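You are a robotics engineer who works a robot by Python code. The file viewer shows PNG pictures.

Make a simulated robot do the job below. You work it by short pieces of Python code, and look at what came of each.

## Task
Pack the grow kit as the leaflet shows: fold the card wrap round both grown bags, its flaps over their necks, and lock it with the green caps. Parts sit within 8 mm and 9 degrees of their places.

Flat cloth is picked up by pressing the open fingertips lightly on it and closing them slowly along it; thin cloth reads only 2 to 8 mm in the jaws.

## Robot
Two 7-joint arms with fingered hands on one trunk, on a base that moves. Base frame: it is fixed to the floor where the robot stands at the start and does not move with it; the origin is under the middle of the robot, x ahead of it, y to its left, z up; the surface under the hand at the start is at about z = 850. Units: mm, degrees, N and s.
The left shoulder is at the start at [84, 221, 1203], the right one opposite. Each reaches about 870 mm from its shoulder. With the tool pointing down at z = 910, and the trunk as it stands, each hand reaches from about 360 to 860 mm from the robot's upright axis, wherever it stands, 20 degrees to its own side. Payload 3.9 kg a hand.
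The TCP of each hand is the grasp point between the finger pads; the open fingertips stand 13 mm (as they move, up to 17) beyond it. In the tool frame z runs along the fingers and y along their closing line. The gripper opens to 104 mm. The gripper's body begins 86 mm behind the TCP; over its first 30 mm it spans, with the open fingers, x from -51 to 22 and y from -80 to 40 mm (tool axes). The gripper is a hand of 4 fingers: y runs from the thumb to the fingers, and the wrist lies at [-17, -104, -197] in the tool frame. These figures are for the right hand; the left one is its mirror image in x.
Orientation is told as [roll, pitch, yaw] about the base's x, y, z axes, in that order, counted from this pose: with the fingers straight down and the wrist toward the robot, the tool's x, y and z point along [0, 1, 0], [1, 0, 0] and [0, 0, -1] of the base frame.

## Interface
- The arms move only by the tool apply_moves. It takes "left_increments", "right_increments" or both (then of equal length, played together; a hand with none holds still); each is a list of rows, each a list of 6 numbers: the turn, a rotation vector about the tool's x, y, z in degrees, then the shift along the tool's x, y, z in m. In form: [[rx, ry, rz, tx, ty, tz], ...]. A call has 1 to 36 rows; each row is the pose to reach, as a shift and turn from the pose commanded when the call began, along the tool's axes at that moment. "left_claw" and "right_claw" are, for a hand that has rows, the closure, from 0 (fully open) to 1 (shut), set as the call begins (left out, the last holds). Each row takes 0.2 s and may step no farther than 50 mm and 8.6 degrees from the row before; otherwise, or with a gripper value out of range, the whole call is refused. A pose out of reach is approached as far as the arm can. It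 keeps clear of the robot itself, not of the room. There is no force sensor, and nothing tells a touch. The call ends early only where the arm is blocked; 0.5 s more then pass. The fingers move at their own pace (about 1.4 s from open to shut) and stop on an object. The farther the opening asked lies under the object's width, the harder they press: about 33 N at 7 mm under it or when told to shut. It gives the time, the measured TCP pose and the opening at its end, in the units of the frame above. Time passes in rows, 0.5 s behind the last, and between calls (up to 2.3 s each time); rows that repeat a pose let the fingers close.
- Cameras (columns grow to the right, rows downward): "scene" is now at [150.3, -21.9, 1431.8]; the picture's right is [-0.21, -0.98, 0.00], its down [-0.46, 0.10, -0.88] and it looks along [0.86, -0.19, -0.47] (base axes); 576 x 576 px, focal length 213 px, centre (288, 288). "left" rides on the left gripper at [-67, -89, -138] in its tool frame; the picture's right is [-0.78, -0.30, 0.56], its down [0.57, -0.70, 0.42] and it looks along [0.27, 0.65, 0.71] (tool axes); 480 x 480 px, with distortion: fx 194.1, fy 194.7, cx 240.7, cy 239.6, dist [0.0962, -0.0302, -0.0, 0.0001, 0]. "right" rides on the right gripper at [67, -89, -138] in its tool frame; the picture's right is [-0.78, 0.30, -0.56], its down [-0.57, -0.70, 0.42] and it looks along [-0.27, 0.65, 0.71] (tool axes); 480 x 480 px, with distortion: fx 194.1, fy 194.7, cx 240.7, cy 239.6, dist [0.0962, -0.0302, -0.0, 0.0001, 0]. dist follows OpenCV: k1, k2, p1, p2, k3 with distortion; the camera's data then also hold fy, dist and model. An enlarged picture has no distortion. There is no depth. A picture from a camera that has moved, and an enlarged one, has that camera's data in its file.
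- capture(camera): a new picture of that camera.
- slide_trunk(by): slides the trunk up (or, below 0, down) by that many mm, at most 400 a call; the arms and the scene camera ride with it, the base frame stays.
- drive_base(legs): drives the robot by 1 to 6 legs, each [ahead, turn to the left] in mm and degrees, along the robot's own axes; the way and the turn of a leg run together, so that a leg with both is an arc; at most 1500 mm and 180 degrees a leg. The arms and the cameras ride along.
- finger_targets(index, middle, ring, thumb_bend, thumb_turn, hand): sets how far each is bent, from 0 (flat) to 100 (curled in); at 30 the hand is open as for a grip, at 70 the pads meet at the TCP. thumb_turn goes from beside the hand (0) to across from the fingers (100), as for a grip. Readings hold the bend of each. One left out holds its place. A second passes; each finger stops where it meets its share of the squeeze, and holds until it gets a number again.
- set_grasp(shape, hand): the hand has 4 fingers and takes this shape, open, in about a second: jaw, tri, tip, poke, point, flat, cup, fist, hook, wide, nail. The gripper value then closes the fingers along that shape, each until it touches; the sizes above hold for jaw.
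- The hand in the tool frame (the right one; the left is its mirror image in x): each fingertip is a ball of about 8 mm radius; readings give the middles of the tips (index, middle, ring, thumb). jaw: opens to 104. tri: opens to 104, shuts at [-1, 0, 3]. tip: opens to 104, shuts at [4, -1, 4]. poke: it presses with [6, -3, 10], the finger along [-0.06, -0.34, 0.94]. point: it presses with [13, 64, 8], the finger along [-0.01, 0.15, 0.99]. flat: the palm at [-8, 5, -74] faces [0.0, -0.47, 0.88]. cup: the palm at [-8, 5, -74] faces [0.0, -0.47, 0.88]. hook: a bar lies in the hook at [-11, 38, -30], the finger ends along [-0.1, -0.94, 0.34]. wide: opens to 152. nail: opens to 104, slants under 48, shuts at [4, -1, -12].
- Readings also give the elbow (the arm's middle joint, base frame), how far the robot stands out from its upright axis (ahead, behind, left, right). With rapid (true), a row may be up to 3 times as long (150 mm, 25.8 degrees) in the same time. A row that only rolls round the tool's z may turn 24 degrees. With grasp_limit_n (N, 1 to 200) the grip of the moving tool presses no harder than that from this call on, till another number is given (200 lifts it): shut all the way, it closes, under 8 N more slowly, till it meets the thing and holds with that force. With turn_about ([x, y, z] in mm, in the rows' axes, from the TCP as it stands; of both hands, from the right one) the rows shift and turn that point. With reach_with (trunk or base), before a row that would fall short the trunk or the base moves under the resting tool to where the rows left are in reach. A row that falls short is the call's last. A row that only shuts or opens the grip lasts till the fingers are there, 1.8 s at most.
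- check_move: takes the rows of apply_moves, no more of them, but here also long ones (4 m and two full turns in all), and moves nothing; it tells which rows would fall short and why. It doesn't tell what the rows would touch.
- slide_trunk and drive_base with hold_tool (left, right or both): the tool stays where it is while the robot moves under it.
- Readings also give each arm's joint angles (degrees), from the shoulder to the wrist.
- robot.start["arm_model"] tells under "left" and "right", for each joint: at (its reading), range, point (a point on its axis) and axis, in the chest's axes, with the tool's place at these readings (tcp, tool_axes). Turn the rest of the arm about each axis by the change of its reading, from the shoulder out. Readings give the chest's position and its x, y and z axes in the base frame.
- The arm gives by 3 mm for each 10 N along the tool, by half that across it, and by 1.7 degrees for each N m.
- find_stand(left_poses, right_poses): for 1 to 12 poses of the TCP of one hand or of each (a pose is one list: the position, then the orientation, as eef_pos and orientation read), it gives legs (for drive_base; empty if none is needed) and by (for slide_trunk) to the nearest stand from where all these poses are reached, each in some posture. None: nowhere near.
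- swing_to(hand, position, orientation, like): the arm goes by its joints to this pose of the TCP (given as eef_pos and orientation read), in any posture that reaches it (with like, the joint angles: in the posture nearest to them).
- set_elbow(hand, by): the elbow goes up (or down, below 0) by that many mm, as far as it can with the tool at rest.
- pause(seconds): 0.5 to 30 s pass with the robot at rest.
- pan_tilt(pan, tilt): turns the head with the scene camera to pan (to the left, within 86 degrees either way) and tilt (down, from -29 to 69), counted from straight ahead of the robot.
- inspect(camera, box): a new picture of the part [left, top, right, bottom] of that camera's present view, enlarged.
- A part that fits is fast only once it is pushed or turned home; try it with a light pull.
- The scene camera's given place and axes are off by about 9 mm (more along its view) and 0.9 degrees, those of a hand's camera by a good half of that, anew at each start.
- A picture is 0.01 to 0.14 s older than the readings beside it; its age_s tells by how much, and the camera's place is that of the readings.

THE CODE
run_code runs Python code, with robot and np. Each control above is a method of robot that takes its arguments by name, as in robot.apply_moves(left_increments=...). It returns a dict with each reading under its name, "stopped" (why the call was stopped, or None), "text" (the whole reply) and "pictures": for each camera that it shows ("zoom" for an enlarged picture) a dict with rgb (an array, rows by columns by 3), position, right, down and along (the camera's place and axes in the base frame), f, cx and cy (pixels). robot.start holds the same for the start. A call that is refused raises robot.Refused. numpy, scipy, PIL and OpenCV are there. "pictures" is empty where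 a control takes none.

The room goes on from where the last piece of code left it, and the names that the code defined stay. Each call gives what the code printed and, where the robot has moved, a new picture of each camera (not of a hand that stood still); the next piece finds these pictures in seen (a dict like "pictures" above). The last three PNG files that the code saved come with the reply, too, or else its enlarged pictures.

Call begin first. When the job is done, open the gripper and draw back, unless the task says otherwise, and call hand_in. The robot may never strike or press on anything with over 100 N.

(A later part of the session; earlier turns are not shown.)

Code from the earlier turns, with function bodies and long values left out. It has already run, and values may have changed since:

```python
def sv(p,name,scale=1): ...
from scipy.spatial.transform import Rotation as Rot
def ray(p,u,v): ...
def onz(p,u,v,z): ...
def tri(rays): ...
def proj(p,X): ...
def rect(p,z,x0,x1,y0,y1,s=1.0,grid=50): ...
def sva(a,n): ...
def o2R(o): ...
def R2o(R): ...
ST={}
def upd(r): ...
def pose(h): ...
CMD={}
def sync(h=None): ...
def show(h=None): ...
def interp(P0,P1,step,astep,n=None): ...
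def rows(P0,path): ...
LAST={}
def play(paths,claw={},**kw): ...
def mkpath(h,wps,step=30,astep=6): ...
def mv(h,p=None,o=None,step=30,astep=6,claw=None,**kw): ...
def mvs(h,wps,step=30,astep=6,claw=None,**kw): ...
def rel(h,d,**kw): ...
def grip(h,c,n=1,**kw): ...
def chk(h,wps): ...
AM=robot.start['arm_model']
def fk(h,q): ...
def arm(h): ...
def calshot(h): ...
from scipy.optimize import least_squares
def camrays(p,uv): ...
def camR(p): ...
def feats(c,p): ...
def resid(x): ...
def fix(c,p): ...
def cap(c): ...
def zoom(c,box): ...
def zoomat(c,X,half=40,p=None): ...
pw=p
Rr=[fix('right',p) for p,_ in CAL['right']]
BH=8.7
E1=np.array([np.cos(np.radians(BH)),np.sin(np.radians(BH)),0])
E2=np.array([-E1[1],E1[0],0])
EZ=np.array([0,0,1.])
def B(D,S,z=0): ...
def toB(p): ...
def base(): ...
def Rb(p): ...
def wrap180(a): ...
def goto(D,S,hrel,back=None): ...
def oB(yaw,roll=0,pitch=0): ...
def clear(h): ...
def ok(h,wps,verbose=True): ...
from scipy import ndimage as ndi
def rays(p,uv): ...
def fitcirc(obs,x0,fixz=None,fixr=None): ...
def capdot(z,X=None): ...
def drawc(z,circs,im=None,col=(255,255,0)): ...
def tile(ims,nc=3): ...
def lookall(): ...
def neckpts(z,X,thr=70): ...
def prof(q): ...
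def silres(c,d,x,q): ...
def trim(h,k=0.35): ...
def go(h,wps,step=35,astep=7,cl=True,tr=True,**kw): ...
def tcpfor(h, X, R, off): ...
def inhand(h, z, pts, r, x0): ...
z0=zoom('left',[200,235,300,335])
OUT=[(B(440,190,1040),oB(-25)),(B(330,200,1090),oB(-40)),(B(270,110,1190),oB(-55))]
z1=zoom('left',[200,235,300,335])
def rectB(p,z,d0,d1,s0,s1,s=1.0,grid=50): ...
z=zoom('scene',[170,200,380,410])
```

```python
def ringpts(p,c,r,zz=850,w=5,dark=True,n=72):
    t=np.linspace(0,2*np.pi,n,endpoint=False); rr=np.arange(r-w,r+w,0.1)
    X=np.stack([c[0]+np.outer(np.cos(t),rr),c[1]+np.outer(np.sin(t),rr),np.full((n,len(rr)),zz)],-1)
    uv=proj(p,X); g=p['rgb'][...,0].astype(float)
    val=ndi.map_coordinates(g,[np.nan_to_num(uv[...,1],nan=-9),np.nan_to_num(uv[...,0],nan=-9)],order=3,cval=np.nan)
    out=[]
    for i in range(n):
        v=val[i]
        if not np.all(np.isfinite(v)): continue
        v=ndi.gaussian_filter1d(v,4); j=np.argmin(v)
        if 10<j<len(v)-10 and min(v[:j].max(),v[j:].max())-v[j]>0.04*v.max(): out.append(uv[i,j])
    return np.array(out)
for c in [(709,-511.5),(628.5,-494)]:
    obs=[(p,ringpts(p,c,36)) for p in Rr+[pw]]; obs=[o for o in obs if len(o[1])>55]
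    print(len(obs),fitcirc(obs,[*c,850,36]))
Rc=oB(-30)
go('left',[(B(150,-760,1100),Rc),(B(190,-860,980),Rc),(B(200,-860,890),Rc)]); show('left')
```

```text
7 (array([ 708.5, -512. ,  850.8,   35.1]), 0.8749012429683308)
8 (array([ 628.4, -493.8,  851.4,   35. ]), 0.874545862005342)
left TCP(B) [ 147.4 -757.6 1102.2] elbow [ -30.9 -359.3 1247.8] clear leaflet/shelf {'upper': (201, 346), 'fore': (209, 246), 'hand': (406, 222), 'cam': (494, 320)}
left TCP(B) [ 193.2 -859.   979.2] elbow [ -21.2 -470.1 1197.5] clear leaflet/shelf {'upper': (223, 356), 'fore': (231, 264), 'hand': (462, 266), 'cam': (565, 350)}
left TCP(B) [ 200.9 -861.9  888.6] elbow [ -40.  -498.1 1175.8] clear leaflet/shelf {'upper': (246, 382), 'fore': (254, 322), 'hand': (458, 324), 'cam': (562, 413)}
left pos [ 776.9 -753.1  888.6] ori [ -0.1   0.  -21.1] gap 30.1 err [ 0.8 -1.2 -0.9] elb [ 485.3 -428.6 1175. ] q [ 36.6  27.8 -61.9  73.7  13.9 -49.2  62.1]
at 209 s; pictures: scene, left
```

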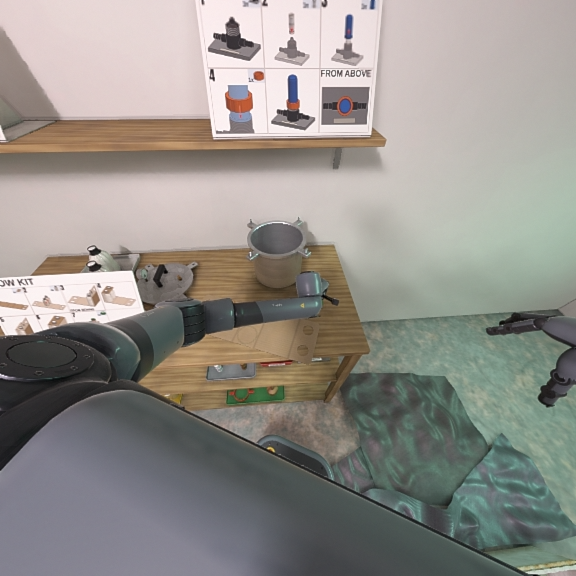

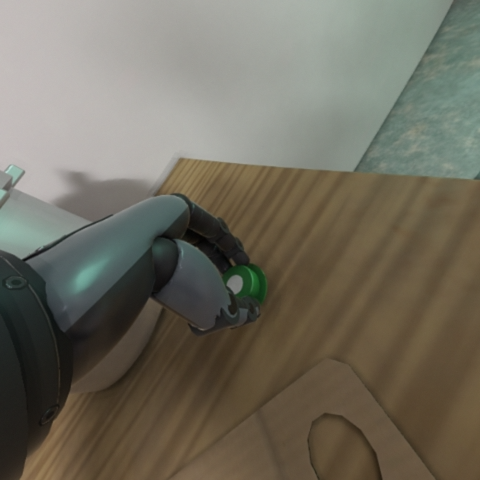

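```python
mv('left',B(200,-860,868),None,step=8); trim('left'); show('left')
mv('left',B(200,-860,864.7),None,step=3); show('left')
grip('left',0.45); 
rel('left',(0,0,40),step=12)
z=zoomat('left',B(200,-860,864),50); cd=capdot(z,B(200,-860,864)); sv(z,'a.png')
if cd is not None: x,e=fitcirc([(z,cd)],[*B(200,-860,864),9.1],fixr=9.1); print(toB(x[:3]),e)
go('left',[(B(150,-780,1000),oB(-30))])
```

```text
left pos [ 776.7 -750.5  868.4] ori [ -0.1   0.  -21.1] gap 30.2 err [0.7 0.5 0.3] elb [ 476.1 -433.9 1169.7] q [ 35.8  26.1 -62.4  69.7  12.3 -46.3  62.7]
left pos [ 776.8 -751.5  863.9] ori [ -0.2  -0.2 -21. ] gap 30.2 err [ 1.1 -0.2 -0.8] elb [ 479.9 -435.7 1171.4] q [ 35.9  25.4 -62.6  68.5  12.  -45.7  62.8]
[ 208.9 -856.9  860.5] 0.04837137150139968
left TCP(B) [ 150.6 -781.3  997.2] elbow [ -44.1 -382.4 1209.2] clear leaflet/shelf {'upper': (201, 372), 'fore': (209, 287), 'hand': (396, 287), 'cam': (498, 372)}
at 215 s; pictures: scene, left, a.png
```

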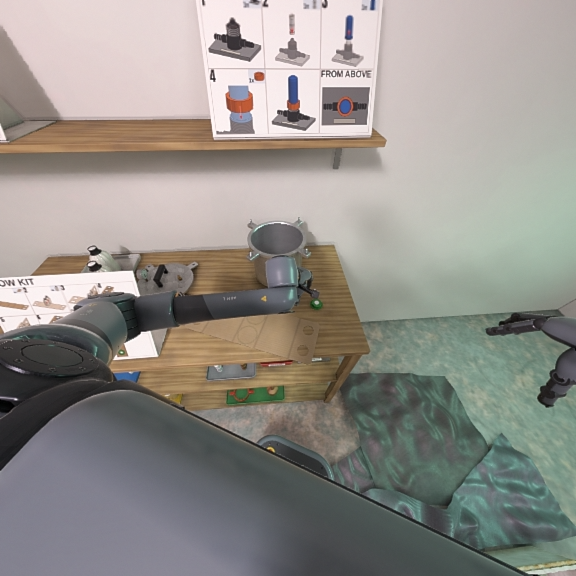

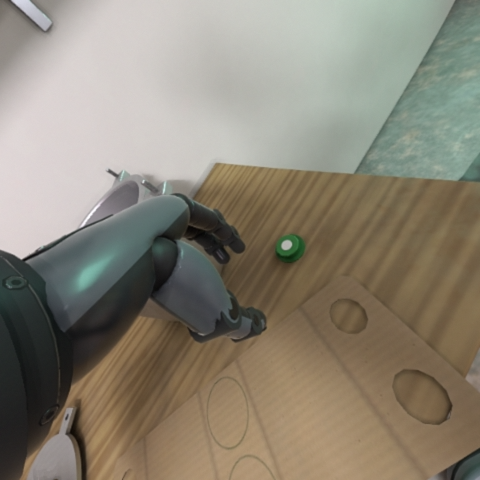

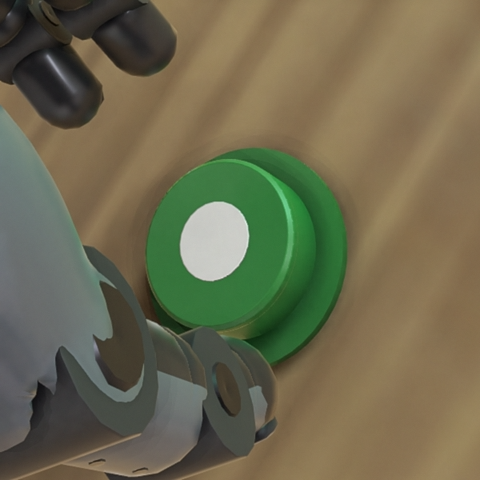

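```python
go('left',[(B(60,-640,1180),oB(-30))],cl=False)
r=goto(-450,-620,0,back=True)
upd(robot.pan_tilt(pan=0,tilt=45)); show()
def wframe(c,ang):  # centre (world xy), ang: world heading of v (inward)
    a=np.radians(ang); v=np.array([np.cos(a),np.sin(a),0]); u=np.array([-v[1],v[0],0]); return np.array([c[0],c[1],0.]),u,v
def rectW(p,WF,z,v0,v1,u0,u1,s=3,grid=20):
    c,u,v=WF; M_=np.array([v,u,EZ]); q=dict(p); q['position']=M_@(p['position']-c)
    for k in ('right','down','along'): q[k]=M_@p[k]
    return rect(q,z,v0,v1,u0,u1,s,grid)
WF=wframe((668.45,-502.9),np.degrees(np.arctan2(-512+493.8,708.5-628.4))); print(np.degrees(np.arctan2(-512+493.8,708.5-628.4)))
z=zoomat('scene',(668,-503,851),85)
im=rectW(z,WF,851.3,-100,100,-260,260,3.5,20); sva(im,'a.png')
im=rectW(z,WF,851.3,-100,100,-260,260,4,0).astype(float)[...,0]
pr=ndi.gaussian_filter1d(im[int(92*4):int(108*4)].mean(0),3); us=260-np.arange(len(pr))/4
for u0 in (166,40,-40,-170):
    m=np.abs(us-u0)<7; print('crease',us[m][np.argmin(pr[m])])
```

```text
left hand would fall short: row 1 (row 1: the arm would meet the robot's body; short by 18.0 mm and 0.0 degrees; another posture of the arm reaches the last pose; with reach_with the robot looks for a place from which the rows are in reach)
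Traceback (most recent call last):
  File "code34", line 2, in <module>
    go('left',[(B(60,-640,1180),oB(-30))],cl=False)
    ~~^^^^^^^^^^^^^^^^^^^^^^^^^^^^^^^^^^^^^^^^^^^^^
  File "code26", line 6, in go
    assert ok(h,wps)
           ~~^^^^^^^
AssertionError
at 215 s; pictures: scene
```

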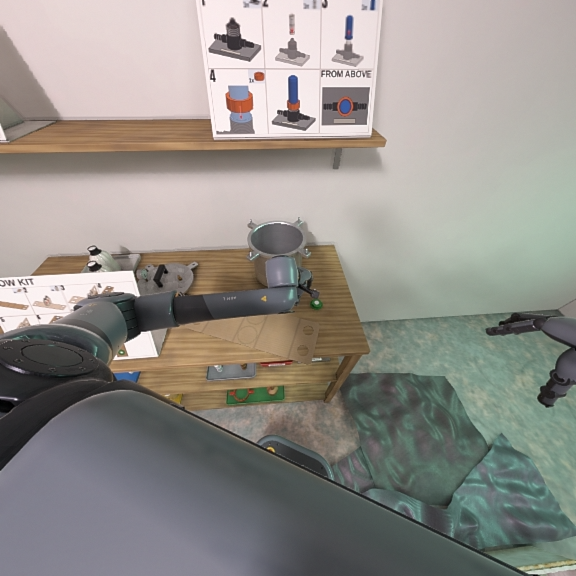

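```python
go('left',[(B(150,-600,1190),oB(-35))])
r=goto(-450,-620,0,back=True)
upd(robot.pan_tilt(pan=0,tilt=45)); show()
def wframe(c,ang):  # centre (world xy), ang: world heading of v (inward)
    a=np.radians(ang); v=np.array([np.cos(a),np.sin(a),0]); u=np.array([-v[1],v[0],0]); return np.array([c[0],c[1],0.]),u,v
def rectW(p,WF,z,v0,v1,u0,u1,s=3,grid=20):
    c,u,v=WF; M_=np.array([v,u,EZ]); q=dict(p); q['position']=M_@(p['position']-c)
    for k in ('right','down','along'): q[k]=M_@p[k]
    return rect(q,z,v0,v1,u0,u1,s,grid)
WF=wframe((668.45,-502.9),np.degrees(np.arctan2(-512+493.8,708.5-628.4))); print(np.degrees(np.arctan2(-512+493.8,708.5-628.4)))
z=zoomat('scene',(668,-503,851),85)
im=rectW(z,WF,851.3,-100,100,-260,260,3.5,20); sva(im,'a.png')
im=rectW(z,WF,851.3,-100,100,-260,260,4,0).astype(float)[...,0]
pr=ndi.gaussian_filter1d(im[int(92*4):int(108*4)].mean(0),3); us=260-np.arange(len(pr))/4
for u0 in (166,40,-40,-170):
    m=np.abs(us-u0)<7; print('crease',us[m][np.argmin(pr[m])])
```

```text
left TCP(B) [ 151.  -599.8 1189. ] elbow [-135.  -289.4 1541.4] clear leaflet/shelf {'upper': (461, 430), 'fore': (327, 227), 'hand': (296, 170), 'cam': (381, 294)}
[[0.0, -27.06476620221156], [-60.7239371453713, 0.0], [0.0, 52.464766202211536]] -> base [-452.6 -620.7] -0.1999999999999993 stopped None
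left pos [ 528.6 -241.2 1190.2] ori [ 0.   0.  -1.4] gap 57.2 err [-0.2  0.   0.2] elb [ 117.4 -142.  1537.5] q [  6.8 125.7 -20.8 139.5  69.4 -27.2  56.8]
right pos [ 536.6 -851.  1198.6] ori [ 0.  -0.1 28.6] gap 101.6 err [-0.2  0.   0. ] elb [  186.8 -1004.2  1603.3] q [ 21.6 147.  -51.7 142.2  -8.9  10.  120.5]
-12.801174343969155
crease 162.25
crease 38.75
crease -43.5
crease -169.0
at 224 s; pictures: scene, right, left, a.png
```

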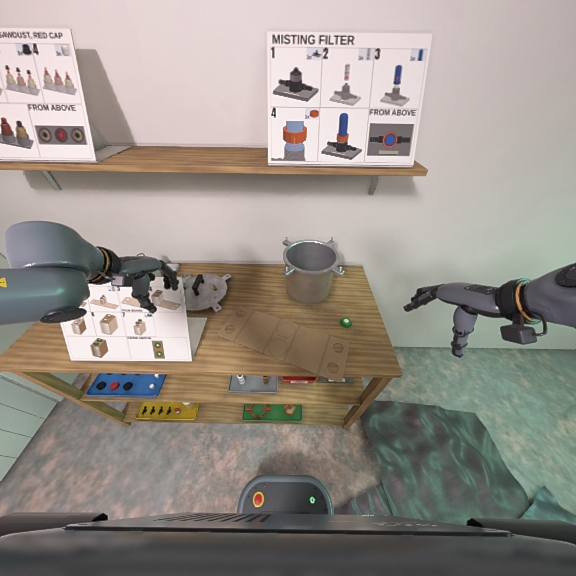

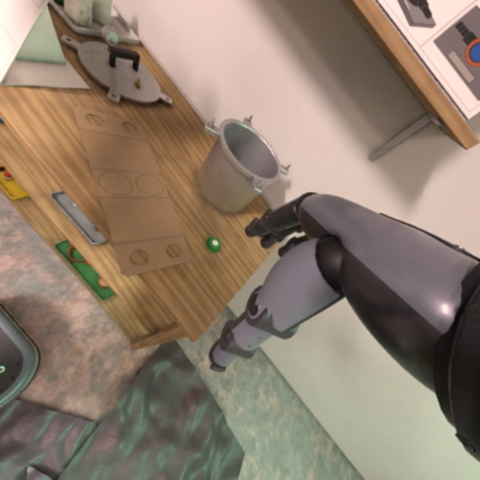

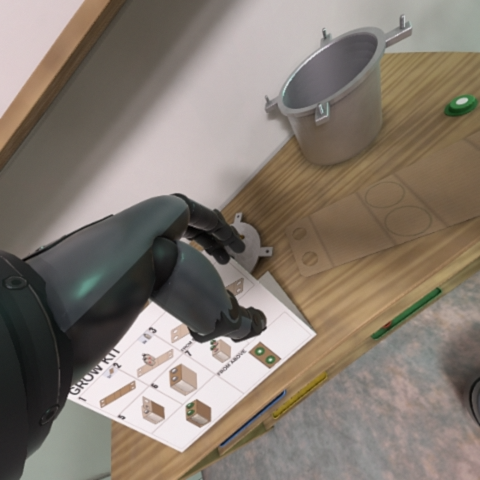

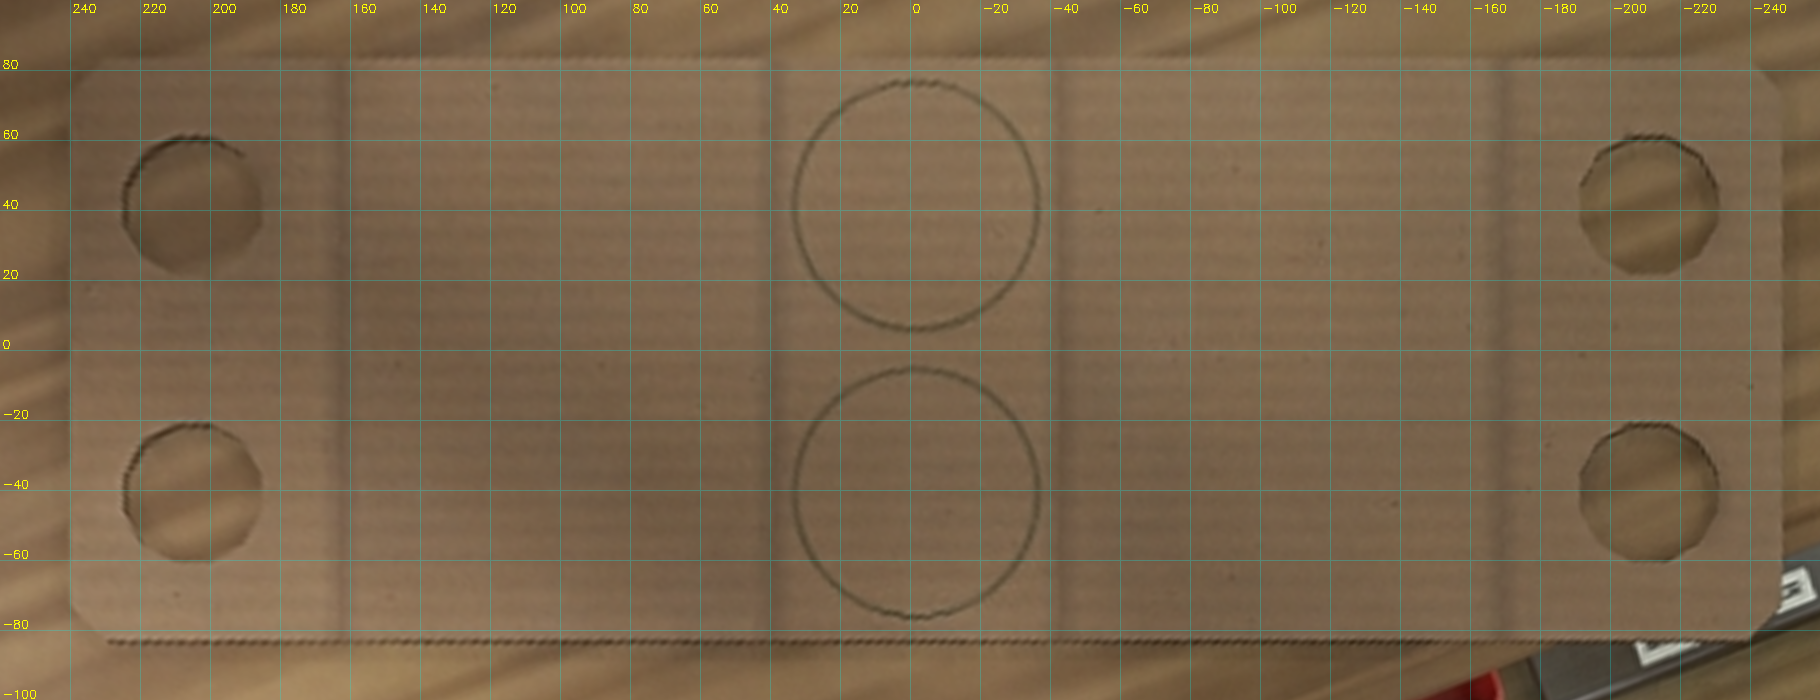

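```python
ZC=850.7; HB=41.5; LS={1:123.8,-1:126.0}
def foldpose(WF,sg,a,b,l=53,vp=-77.5,onside=False,off=0):
    c,u,v=WF; a_,ab=np.radians(a),np.radians(a+b)
    C=c+sg*HB*u+EZ*ZC; e=np.cos(a_)*sg*u+np.sin(a_)*EZ
    if onside: P=C+l*e; n=-np.sin(a_)*sg*u+np.cos(a_)*EZ
    else: P=C+LS[sg]*e+l*(np.cos(ab)*sg*u+np.sin(ab)*EZ); n=-np.sin(ab)*sg*u+np.cos(ab)*EZ
    y=-n; R=np.array([np.cross(y,v),y,v]).T
    return P+vp*v+off*n,R
def trypath(h,wps):
    t=robot.check_move(**{h+'_increments':rows(CMD[h],mkpath(h,wps,1e9,1e9))})['text'].split('\n')[0]; return t[:190]
for h,sg in (('left',1),('right',-1)):
  for dD in (0,70):
    for dz in (0,120,240):
        W_=wframe(B(55+dD,-620)[:2],BH)
        wps=[foldpose(W_,sg,a,b) for a,b in [(0,0),(20,0),(45,0),(70,0),(85,15),(90,35),(90,55),(90,70),(90,80),(90,90)]]
        wps=[(p+[0,0,dz],R) for p,R in wps]
        print(h,dD,dz,trypath(h,[(B(60,-620+sg*230,1050+dz/2),oB(0,0,-40))]+wps))
```

```text
left 0 0 left hand would fall short: row 3, 4, 5, 6, 7, 8, 9, 10, 11 (row 3: the arm would meet the robot's body; short by 8.0 mm and 45.0 degrees; another posture of the arm reaches the last pose; w
left 0 120 left hand would fall short: row 3, 4, 5, 6, 7, 8, 9, 10, 11 (row 3: the arm would meet the robot's body; short by 4.0 mm and 21.0 degrees; another posture of the arm reaches the last pose; w
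left 0 240 left hand would fall short: row 2, 3, 4, 5, 6, 7, 8, 9, 10 (row 2: joint 3, 4 at its end (1 is at the shoulder); short by 63.0 mm and 100.0 degrees; another posture of the arm reaches the la
left 70 0 left hand would fall short: row 3, 4, 5, 6, 7, 8, 9, 10, 11 (row 3: the arm would meet the robot's body; short by 7.0 mm and 40.0 degrees; another posture of the arm reaches the last pose; w
left 70 120 left hand would fall short: row 3, 4, 5, 6, 7, 8, 9, 10, 11 (row 3: the arm would meet the robot's body; short by 3.0 mm and 17.0 degrees; another posture of the arm reaches the last pose; w
left 70 240 left hand would fall short: row 3, 4, 5, 6, 7, 8, 9, 10, 11 (row 3: the arm would meet the robot's body; short by 2.0 mm and 8.0 degrees; another posture of the arm reaches the last pose; wi
right 0 0 right hand would fall short: row 3, 4, 5, 6, 7, 8, 9, 10, 11 (row 3: the arm would meet the robot's body; short by 10.0 mm and 55.0 degrees; another posture of the arm reaches the last pose;
right 0 120 right hand would fall short: row 3, 4, 5, 6, 7, 8, 9, 10, 11 (row 3: the arm would meet the robot's body; short by 4.0 mm and 22.0 degrees; another posture of the arm reaches the last pose; 
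right 0 240 right hand would fall short: row 2, 3, 4, 5, 6, 7, 8 (row 2: joint 1, 2, 4 at its end (1 is at the shoulder); short by 22.0 mm and 33.0 degrees; another posture of the arm reaches the last p
right 70 0 right hand would fall short: row 3, 4, 5, 6, 7, 8, 9, 10, 11 (row 3: the arm would meet the robot's body; short by 7.0 mm and 38.0 degrees; another posture of the arm reaches the last pose; 
right 70 120 right hand would fall short: row 3, 4, 5, 6, 7, 8, 9, 10, 11 (row 3: the arm would meet the robot's body; short by 4.0 mm and 18.0 degrees; another posture of the arm reaches the last pose; 
right 70 240 right hand would fall short: row 3, 4, 5, 6, 7, 8, 9, 10, 11 (row 3: the arm would meet the robot's body; short by 2.0 mm and 8.0 degrees; another posture of the arm reaches the last pose; w
at 224 s; pictures: scene
```

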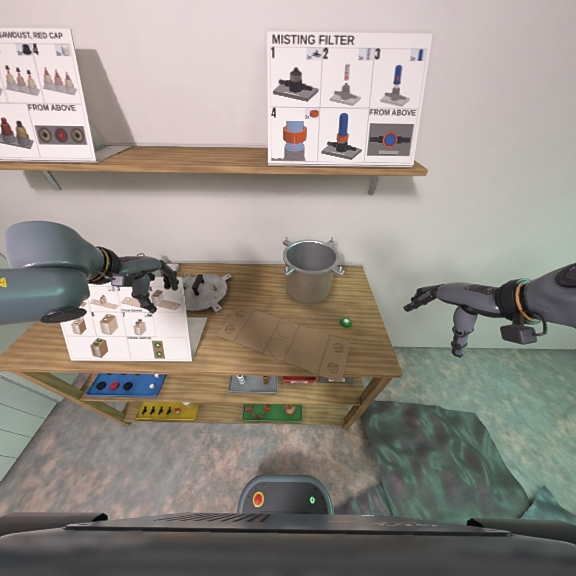

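```python
ARC=[(0,0),(20,0),(45,0),(70,0),(85,15),(90,35),(90,55),(90,70),(90,80),(90,90)]
for h,sg in (('left',1),('right',-1)):
  for dD in (0,70,140):
    for dz in (0,120,240):
        W_=wframe(B(55+dD,-620)[:2],BH)
        wps=[foldpose(W_,sg,a,b) for a,b in ARC[::-1]+ARC[1:]]
        wps=[(p+[0,0,dz],R) for p,R in wps]
        print(h,dD,dz,trypath(h,[(B(60+dD,-620+sg*200,1050+dz/2),oB(0,0,-40))]+wps))
```

```text
left 0 0 left hand would fall short: row 6, 7, 8, 9, 10, 11, 12, 13, 14, 15, 16, 17, 18, 19, 20 (row 6: joint 7 at its end (1 is at the shoulder); short by 6.0 mm and 7.0 degrees; another posture of 
left 0 120 left hand would fall short: row 8, 9, 10, 11, 12, 13, 14, 15, 16, 17, 18, 19, 20 (row 8: joint 7 at its end (1 is at the shoulder); short by 58.0 mm and 33.0 degrees; another posture of the 
left 0 240 left hand would fall short: row 9, 10, 11, 12, 13, 14, 15, 16 (row 9: the arm would meet the robot's body; short by 45.0 mm and 17.0 degrees; another posture of the arm reaches the last pose
left 70 0 left hand would fall short: row 6, 7, 8, 9, 10, 11, 12, 13, 14, 15, 16, 17, 18, 19, 20 (row 6: joint 7 at its end (1 is at the shoulder); short by 12.0 mm and 14.0 degrees; another posture o
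left 70 120 left hand would fall short: row 8, 9, 10, 11, 12, 13, 14, 15, 16, 17, 18, 19, 20 (row 8: joint 7 at its end (1 is at the shoulder); short by 60.0 mm and 34.0 degrees; another posture of the 
left 70 240 left hand would fall short: row 9, 10, 11, 12, 13, 14, 15, 16, 17, 18, 19, 20 (row 9: the arm would meet the robot's body; short by 17.0 mm and 5.0 degrees; another posture of the arm reache
left 140 0 left hand would fall short: row 5, 6, 7, 8, 9, 10, 11, 12, 13, 14, 15, 16, 17, 18, 19, 20 (row 5: joint 7 at its end (1 is at the shoulder); short by 4.0 mm and 6.0 degrees; another posture 
left 140 120 left hand would fall short: row 7, 8, 9, 10, 11, 12, 13, 14, 15, 16, 17, 18, 19, 20 (row 7: joint 7 at its end (1 is at the shoulder); short by 3.0 mm and 4.0 degrees; another posture of the
left 140 240 left hand would fall short: row 9, 10, 11, 12, 13, 14, 15, 16, 17, 18, 19, 20 (row 9: the arm would meet the robot's body; short by 20.0 mm and 6.0 degrees; another posture of the arm reache
right 0 0 right hand would fall short: row 6, 7, 8, 9, 10, 11, 12, 13, 14, 15, 16, 17, 18, 19, 20 (row 6: joint 7 at its end (1 is at the shoulder); short by 6.0 mm and 6.0 degrees; another posture of
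right 0 120 right hand would fall short: row 8, 9, 10, 11, 12, 13, 14, 15, 16, 17, 18, 19, 20 (row 8: joint 7 at its end (1 is at the shoulder); short by 56.0 mm and 32.0 degrees; another posture of the
right 0 240 right hand would fall short: row 2, 3, 4, 5, 6, 7, 8, 9, 10, 11, 12, 13, 14, 15, 16 (row 2: joint 1, 2 at its end (1 is at the shoulder); short by 203.0 mm and 44.0 degrees; another posture 
right 70 0 right hand would fall short: row 6, 7, 8, 9, 10, 11, 12, 13, 14, 15, 16, 17, 18, 19, 20 (row 6: joint 7 at its end (1 is at the shoulder); short by 11.0 mm and 14.0 degrees; another posture 
right 70 120 right hand would fall short: row 8, 9, 10, 11, 12, 13, 14, 15, 16, 17, 18, 19, 20 (row 8: joint 7 at its end (1 is at the shoulder); short by 58.0 mm and 34.0 degrees; another posture of the
right 70 240 right hand would fall short: row 2, 3, 4, 5, 6, 7, 8, 9, 10, 11, 12, 13, 14, 15, 16, 17, 18, 19, 20 (row 2: joint 1, 2 at its end (1 is at the shoulder); short by 226.0 mm and 49.0 degrees; 
right 140 0 right hand would fall short: row 1, 2, 3, 4, 5, 6, 7, 8, 9, 10, 11, 12, 13, 14, 15, 16, 17, 18, 19, 20 (row 1: joint 1, 2 at its end (1 is at the shoulder); short by 102.0 mm and 15.0 degree
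right 140 120 right hand would fall short: row 1, 2, 3, 4, 5, 6, 7, 8, 9, 10, 11, 12, 13, 14, 15, 16, 17, 18, 19, 20 (row 1: joint 1, 2 at its end (1 is at the shoulder); short by 65.0 mm and 10.0 degrees
right 140 240 right hand would fall short: row 1, 2, 3, 4, 5, 6, 7, 8, 9, 10, 11, 12, 13, 14, 15, 16, 17, 18, 19, 20 (row 1: joint 1, 2 at its end (1 is at the shoulder); short by 28.0 mm and 4.0 degrees;
at 224 s; pictures: scene
```

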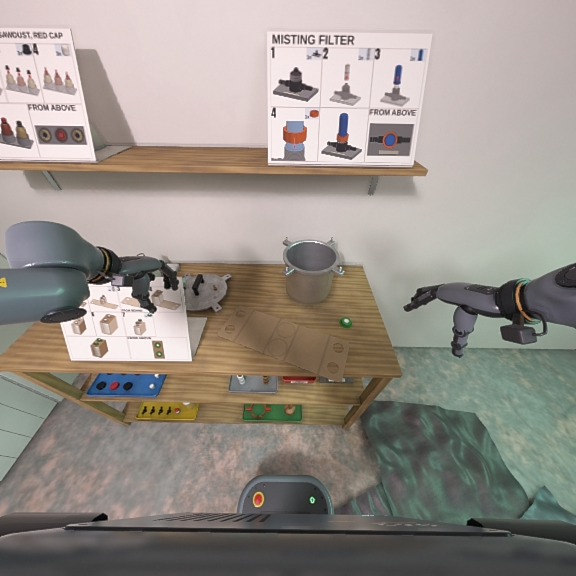

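```python
upd(robot.swing_to(hand='right',position=list(B(70,-850,1130)),orientation=[0,0,BH],like=[30,60,-30,110,45,-70,45])); sync('right')
go('left',[(B(70,-450,1170),oB(0)),(B(70,-450,1080),oB(0))]); go('right',[(B(70,-800,1080),oB(0))])
show()
def foldpose(WF,sg,a,b,l=53,vp=-77.5,onside=False,off=0,sense=1):
    c,u,v=WF; a_,ab=np.radians(a),np.radians(a+b)
    C=c+sg*HB*u+EZ*ZC; e=np.cos(a_)*sg*u+np.sin(a_)*EZ
    if onside: P=C+l*e; n=-np.sin(a_)*sg*u+np.cos(a_)*EZ
    else: P=C+LS[sg]*e+l*(np.cos(ab)*sg*u+np.sin(ab)*EZ); n=-np.sin(ab)*sg*u+np.cos(ab)*EZ
    y=-n*sense; R=np.array([np.cross(y,v),y,v]).T
    return P+vp*v+off*n,R
import re
def brief(t): 
    m=re.search(r'\(row (\d+): ([^;]*)',t); return 'OK' if t.startswith('every') else (m.group(1)+' '+m.group(2)[:26] if m else t)
for h,sg in (('left',1),):
 for sense in (1,-1):
  for dD in (0,100):
   for dS in (0,120):
    out=[]
    for dz in (0,120,240,360):
        W_=wframe(B(55+dD,-620+sg*dS)[:2],BH)
        wps=[foldpose(W_,sg,a,b,sense=sense) for a,b in (ARC[::-1]+ARC[1:] if sense==1 else ARC)]
        wps=[(p+[0,0,dz],R) for p,R in wps]
        out.append(brief(trypath(h,[(B(90+dD,-620+sg*200,1050+dz/2),oB(0,0,-40))]+wps)))
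    print(h,sense,dD,dS,out)
```

```text
left TCP(B) [  67.  -451.4 1170.9] elbow [-244.9 -219.5 1554.2] clear leaflet/shelf {'upper': (551, 539), 'fore': (315, 340), 'hand': (191, 259), 'cam': (339, 357)}
left TCP(B) [  68.9 -447.8 1090.8] elbow [-206.9 -217.9 1507. ] clear leaflet/shelf {'upper': (493, 501), 'fore': (261, 349), 'hand': (148, 296), 'cam': (299, 378)}
right TCP(B) [  69.4 -801.5 1081.9] elbow [ -292.5 -1024.4  1165.7] clear leaflet/shelf {'upper': (768, 620), 'fore': (543, 348), 'hand': (487, 300), 'cam': (475, 380)}
left pos [ 584.1 -363.8 1090.6] ori [ 0.1 -0.1  8.4] gap 57.2 err [-0.5  1.2  6.8] elb [ 276.9 -177.5 1507.6] q [-66.7 146.7  41.6 125.4  35.1 -39.5 110.4]
right pos [ 637.7 -713.2 1081.9] ori [0.  0.1 8.8] gap 101.6 err [-0.3 -1.   1.2] elb [ 314.6 -988.9 1165.9] q [ 12.7  42.5 -30.5 127.1  17.3 -83.7  48.6]
left 1 0 0 ['1 joint 1, 2 at its end (1 i', '1 joint 1, 2 at its end (1 i', '2 joint 1, 2 at its end (1 i', '2 joint 1, 2 at its end (1 i']
left 1 0 120 ['1 joint 1, 2 at its end (1 i', '1 joint 1, 2 at its end (1 i', '2 joint 1, 2 at its end (1 i', '2 joint 1, 2, 4 at its end (']
left 1 100 0 ['1 joint 1, 2 at its end (1 i', '1 joint 1, 2 at its end (1 i', '1 joint 1, 2 at its end (1 i', '2 joint 1, 2 at its end (1 i']
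left 1 100 120 ['1 joint 1, 2 at its end (1 i', '1 joint 1, 2 at its end (1 i', '1 joint 1, 2 at its end (1 i', '2 joint 1, 2 at its end (1 i']
left -1 0 0 ['1 joint 1, 2 at its end (1 i', '1 joint 1, 2 at its end (1 i', '2 joint 1, 2 at its end (1 i', '2 joint 1, 2 at its end (1 i']
left -1 0 120 ['1 joint 1, 2 at its end (1 i', '1 joint 1, 2 at its end (1 i', '2 joint 1, 2 at its end (1 i', '2 joint 1, 2, 6 at its end (']
left -1 100 0 ['1 joint 1, 2 at its end (1 i', '1 joint 1, 2 at its end (1 i', '1 joint 1, 2 at its end (1 i', '2 joint 1, 2 at its end (1 i']
left -1 100 120 ['1 joint 1, 2 at its end (1 i', '1 joint 1, 2 at its end (1 i', '1 joint 1, 2 at its end (1 i', '2 joint 1, 2 at its end (1 i']
at 232 s; pictures: scene, right, left
```

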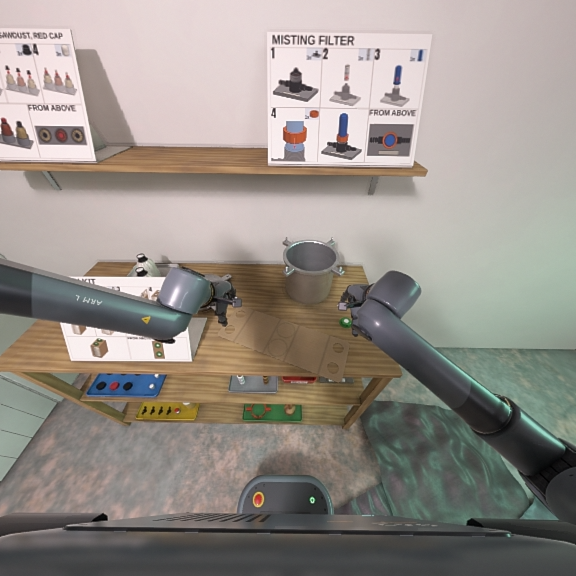

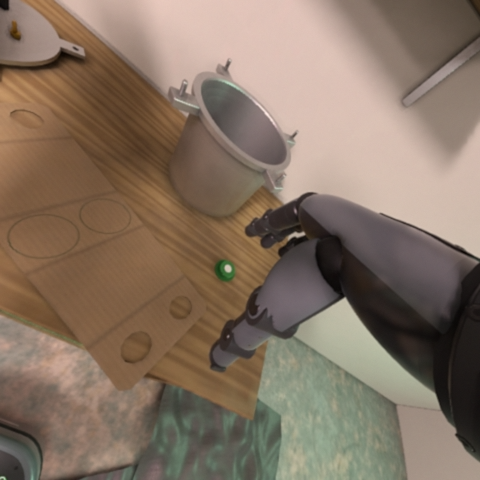

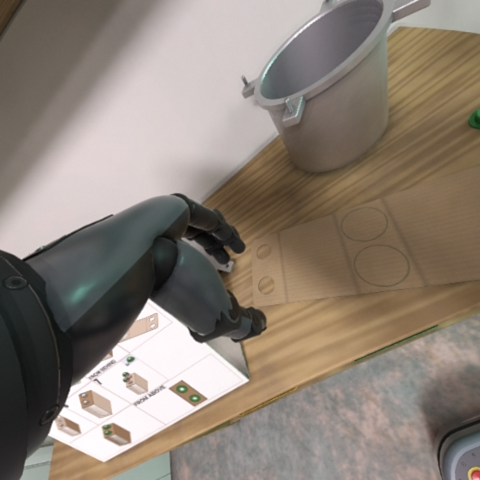

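```python
print(LAST['r']['text'][:300])
upd(robot.set_elbow(hand='left',by=-300)); sync('left'); show('left'); clear('left')
```

```text
t: 231.6
left_eef_pos: [584.1, -363.8, 1090.6]
left_orientation: [0.1, -0.1, 8.4]
left_finger_gap: 57.2
left_shape: tri
left_bend: [48.0, 48.0, 95.0, 48.0, 100.0]
left_fingertips: [[-10.3, 36.0, 4.1], [10.1, 35.6, 3.3], [29.7, -7.0, -53.8], [0.1, -37.2, 3.7]]
left_joint angles: [-66.7, 146.7, 41.6, 
left pos [ 584.2 -363.6 1090.5] ori [ 0.  -0.1  8.4] gap 57.2 err [0. 0. 0.] elb [ 276.9 -177.5 1507.6] q [-66.7 146.7  41.6 125.4  35.1 -39.5 110.4]
left TCP(B) [  69.4 -447.8 1090.5] elbow [-206.4 -217.5 1506.7] clear leaflet/shelf {'upper': (493, 501), 'fore': (260, 348), 'hand': (148, 296), 'cam': (298, 378)}
at 232 s; pictures: scene
```

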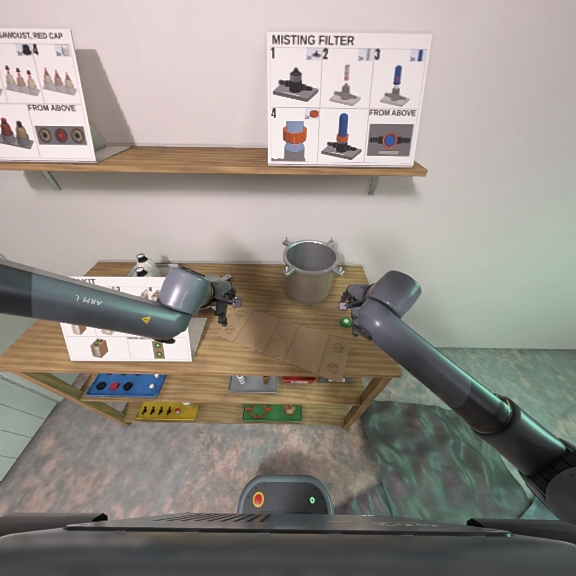

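```python
def chestT(): return np.array(ST['chest position'],float),np.array(ST['chest axes'],float).T
def fkw(h,q):
    pts,t,R=fk(h,q);c,C=chestT(); return pts@C.T+c,C@t+c,C@R
def ik(h,p,R,q0,w=0.02):
    lo,hi=np.array(AM[h]['range']).T; q0=np.clip(q0,lo+.5,hi-.5)
    def f(q):
        _,t,Rq=fkw(h,q); return np.r_[t-p,np.degrees(Rot.from_matrix(R.T@Rq).as_rotvec())*3,w*(q-q0)]
    s=least_squares(f,q0,bounds=(lo,hi)); return s.x,np.linalg.norm(s.fun[:6])
def simswing(h,p,R,like):
    q1,e=ik(h,p,R,np.array(like,float)); q0=np.array(ST[h+'_joint angles']); print('q1',q1,e)
    for t in np.linspace(0,1,7):
        pts,tt,_=fkw(h,q0+(q1-q0)*t); print('tcp',toB(tt),'wrist',toB(pts[5]),'elbow',toB(pts[3]))
    return q1
q1=simswing('left',B(70,-480,1130),oB(0),[20,45,-30,125,20,-85,48])
```

```text
q1 [ 21.9  40.6 -33.7 129.6  19.6 -93.4  53.5] 0.002398367701319782
tcp [  68.5 -448.2 1090.6] wrist [ -35.9 -431.1 1287.1] elbow [-206.4 -217.5 1506.7]
tcp [ 105.3 -289.5 1168.8] wrist [ -31.5 -333.6 1339.5] elbow [-284.2 -164.6 1513.8]
tcp [  85.  -181.3 1200.5] wrist [ -50.4 -263.8 1357.5] elbow [-351.2 -125.6 1471.8]
tcp [  57.8 -147.9 1176. ] wrist [ -63.9 -237.6 1340.1] elbow [-384.6 -107.5 1392.7]
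tcp [  55.1 -198.1 1129.2] wrist [ -56.4 -265.2 1310.5] elbow [-373.2 -117.3 1300.1]
tcp [  70.2 -319.5 1105.7] wrist [ -36.7 -345.8 1299.8] elbow [-321.3 -158.8 1220.8]
tcp [  70. -480. 1130.] wrist [ -34.4 -463.2 1326.5] elbow [-247.5 -231.1 1175.5]
at 232 s; pictures: none, as the robot has not moved
```

```python
upd(robot.slide_trunk(by=90)); sync()
upd(robot.swing_to(hand='left',position=list(B(70,-480,1220)),orientation=[0,0,BH],like=[float(x) for x in q1])); sync(); show(); 
upd(robot.slide_trunk(by=-160)); sync(); show(); print(ST['chest position'])
for h,sg in (('left',1),):
 for sense in (1,-1):
  for dD in (0,100):
   for dS in (0,120):
    out=[]
    for dz in (-70,50,170,290):
        W_=wframe(B(55+dD,-620+sg*dS)[:2],BH)
        wps=[foldpose(W_,sg,a,b,sense=sense) for a,b in (ARC[::-1]+ARC[1:] if sense==1 else ARC)]
        wps=[(p+[0,0,dz],R) for p,R in wps]
        out.append(brief(trypath(h,[(B(90+dD,-620+sg*200,1000+dz/2),oB(0,0,-40))]+wps)))
    print(h,sense,dD,dS,out)
```

```text
left pos [ 589.3 -395.2 1219.3] ori [0.  0.3 8.9] gap 57.2 err [0. 0. 0.] elb [ 233.8 -202.9 1263.4] q [ 21.4  39.6 -33.2 129.4  19.  -93.9  52.7]
right pos [ 639.6 -712.8 1171.9] ori [-0.1  0.1  8.8] gap 101.6 err [0. 0. 0.] elb [ 311.4 -988.9 1257.5] q [ 12.7  42.5 -30.5 127.1  17.3 -83.6  48.7]
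left pos [ 589.4 -394.4 1061.2] ori [0.  0.2 8.9] gap 57.2 err [0. 0. 0.] elb [ 238.5 -200.7 1099.4] q [ 21.6  39.7 -33.  129.5  19.3 -94.1  52.7]
right pos [ 638.4 -714.5 1012.2] ori [-0.1  0.   8.8] gap 101.6 err [0. 0. 0.] elb [ 313.5 -986.5 1094.6] q [ 12.9  42.6 -30.3 127.2  17.6 -83.8  48.6]
[96.8, -613.2, 1305.7]
left 1 0 0 ['6 joint 7 at its end (1 is a', '8 joint 7 at its end (1 is a', '9 the arm would meet the rob', '10 the arm would meet the rob']
left 1 0 120 ['6 joint 7 at its end (1 is a', '7 joint 7 at its end (1 is a', '9 the arm would meet the rob', '8 the arm would meet the rob']
left 1 100 0 ['6 joint 7 at its end (1 is a', '7 joint 7 at its end (1 is a', '6 the arm would meet the oth', '10 the arm would meet the rob']
left 1 100 120 ['5 joint 7 at its end (1 is a', '7 joint 7 at its end (1 is a', 'OK', 'OK']
left -1 0 0 ['2 joint 7 at its end (1 is a', '11 the arm would meet the rob', '6 joint 4 at its end (1 is a', '5 joint 1, 4 at its end (1 i']
left -1 0 120 ['2 joint 7 at its end (1 is a', '11 the arm would meet the rob', '7 joint 1, 4 at its end (1 i', '5 joint 4 at its end (1 is a']
left -1 100 0 ['2 joint 7 at its end (1 is a', '11 the arm would meet the rob', '11 the arm would meet the rob', '11 the arm would meet the rob']
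left -1 100 120 ['2 joint 7 at its end (1 is a', '11 the arm would meet the rob', '11 the arm would meet the rob', '11 joint 1, 2 at its end (1 i']
at 241 s; pictures: scene, right, left
```

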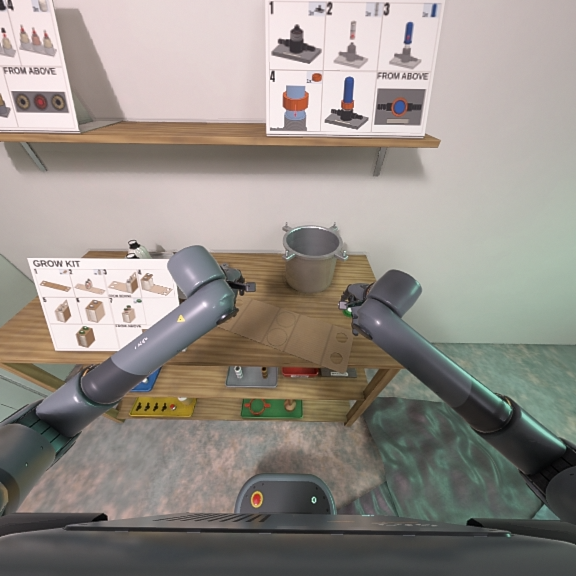

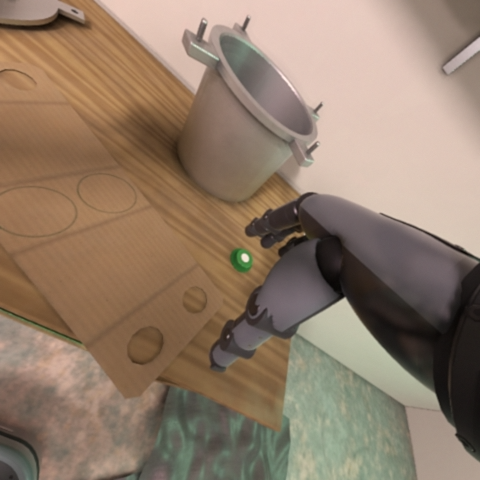

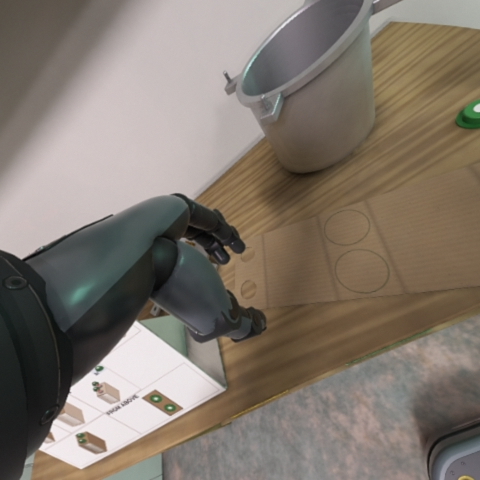

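```python
def Rh(yaw,roll=0):  # tool horizontal, fingers on top; yaw relative to the bench
    return Rot.from_euler('z',BH+yaw,degrees=True).as_matrix()@Rot.from_euler('x',roll,degrees=True).as_matrix()@o2R((0,-90,0))
upd(robot.slide_trunk(by=-70)); sync()
upd(robot.set_grasp(shape='tri',hand='right')); grip('right',0.65,grasp_limit_n=12)
W=[(B(20,-800,950),oB(-5,0,-45)),(B(-70,-792,900),Rh(-10)),(B(-65,-775,851),Rh(-10))]
print(ok('right',W+[(B(-22,-782,851),Rh(-10)),(B(-22,-850,851),Rh(11.5))]))
go('right',W,cl=False); show()
p=cap('right'); z=zoomat('right',B(-20,-782,851),70,p); sv(z,'a.png',1.6)
z=zoomat('scene',B(-30,-782,851),40); sv(z,'b.png',1.4)
```

```text
True
left pos [ 589.1 -394.8  989.3] ori [0.  0.3 8.9] gap 57.2 err [-0.2  0.7 -0.9] elb [ 238.2 -202.5 1031. ] q [ 21.6  39.6 -33.1 129.5  19.3 -94.1  52.7]
right pos [ 499.5 -707.7  851.7] ori [ 174.9  -89.8 -176.1] gap 36.5 err [-0.9 -0.2  0.5] elb [ 164.6 -940.9  970.7] q [ -13.1   27.   -46.8   75.3 -130.6  -92.   145.9]
at 250 s; pictures: scene, right, left, a.png, b.png
```

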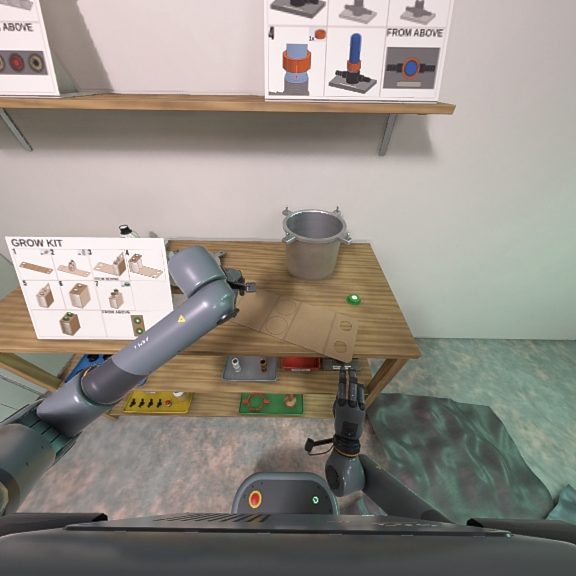

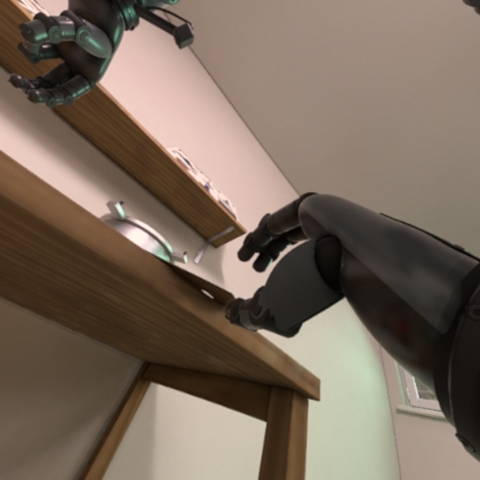

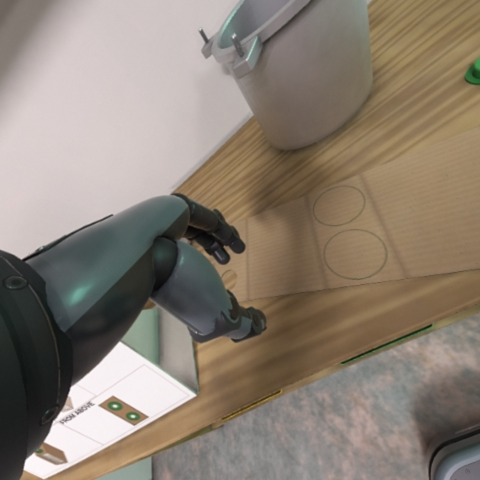

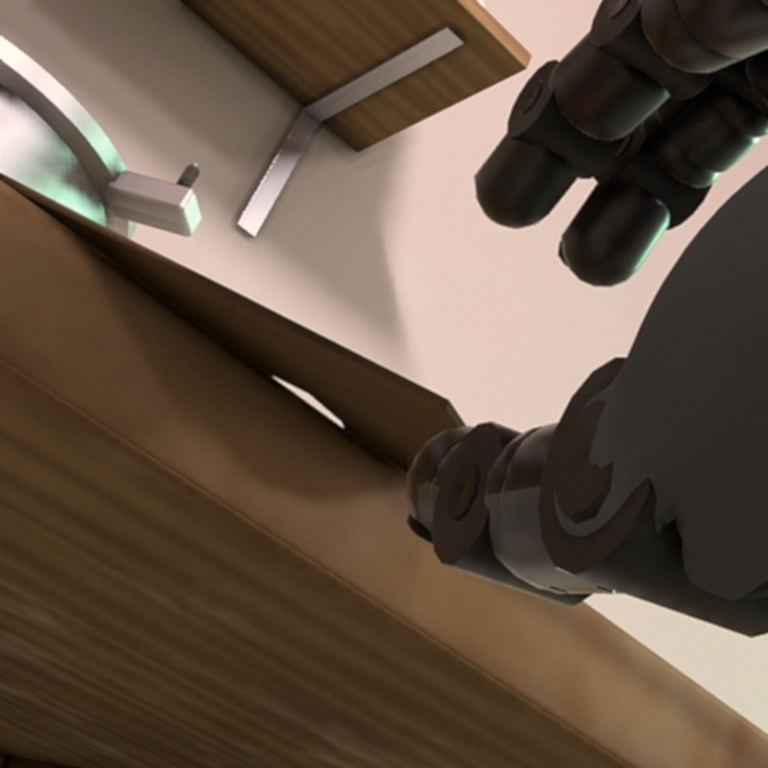

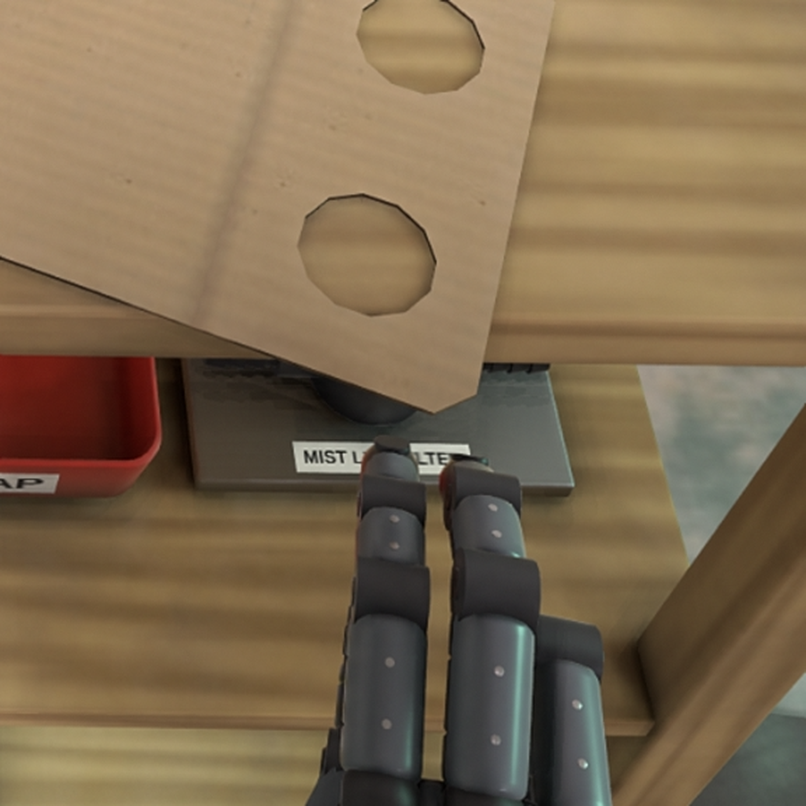

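```python
zs=z; zr_=zoomat('right',B(-20,-782,851),70,p)
X,e=tri([ray(zr_,445/1.6,400/1.6),ray(zs,435/1.4,413/1.4)]); print('corner',toB(X),e)
def dz2(p,u,v):
    o,d=ray(p,u,v); o=toB(o); d=np.array([d@E1,d@E2,d[2]]); return o[[0,2]],d[[0,2]]
def x2(a,b):
    t=np.linalg.solve(np.c_[a[1],-b[1]],b[0]-a[0]); return a[0]+a[1]*t[0]
print('lower edge',x2(dz2(zr_,330/1.6,572/1.6),dz2(zs,600/1.4,363/1.4)))
print('upper edge',x2(dz2(zr_,700/1.6,680/1.6),dz2(zs,600/1.4,327/1.4)))
```

```text
corner [ -32.9 -789.6  851.6] [1.4783392895744836, 1.4783392895745755]
lower edge [ -3.7 823.1]
upper edge [ -5.6 848.8]
at 250 s; pictures: 395_zoom.png
```

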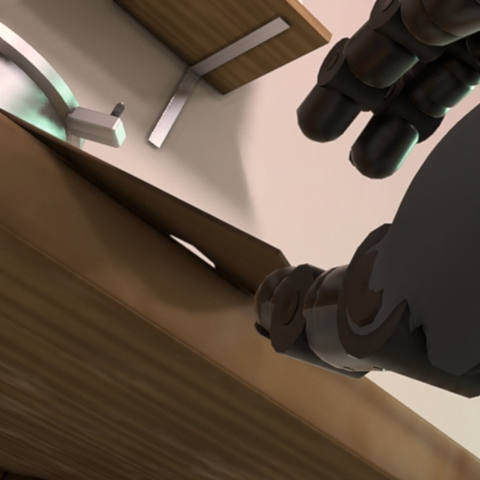

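```python
grip('right',0.75)
mv('right',B(-40,-780,851),None,step=12); trim('right')
mv('right',B(-22.8,-783,850.8),None,step=6); show('right'); print(toB(pose('right')[0]))
z1=zoomat('right',pose('right')[0],50)
grip('right',1.0,grasp_limit_n=8); show('right'); print(ST['right_fingertips'])
z2=zoomat('right',pose('right')[0],50); z3=zoomat('scene',B(-20,-782,851),40)
sva(tile([z1['rgb'],z2['rgb'],z3['rgb']]),'a.png')
```

```text
right pos [ 543.3 -708.5  849.9] ori [-25.  -90.   23.8] gap 28.0 err [-0.5  0.4 -0.9] elb [ 194.1 -932.9  966.3] q [  -8.2   26.2  -45.3   71.9 -128.3  -89.1  147.3]
[ -23.2 -782.5  849.9]
right pos [ 543.  -708.6  849.9] ori [-34.8 -89.8  33.5] gap 0.0 err [-0.8  0.3 -0.9] elb [ 194.1 -932.9  966.3] q [  -8.2   26.2  -45.3   72.  -128.3  -89.1  147.3]
[[7.1, 8.3, 4.2], [-11.2, 9.2, 3.7], [-30.0, -7.0, -54.1], [0.3, -8.2, 3.4]]
at 254 s; pictures: scene, right, a.png
```

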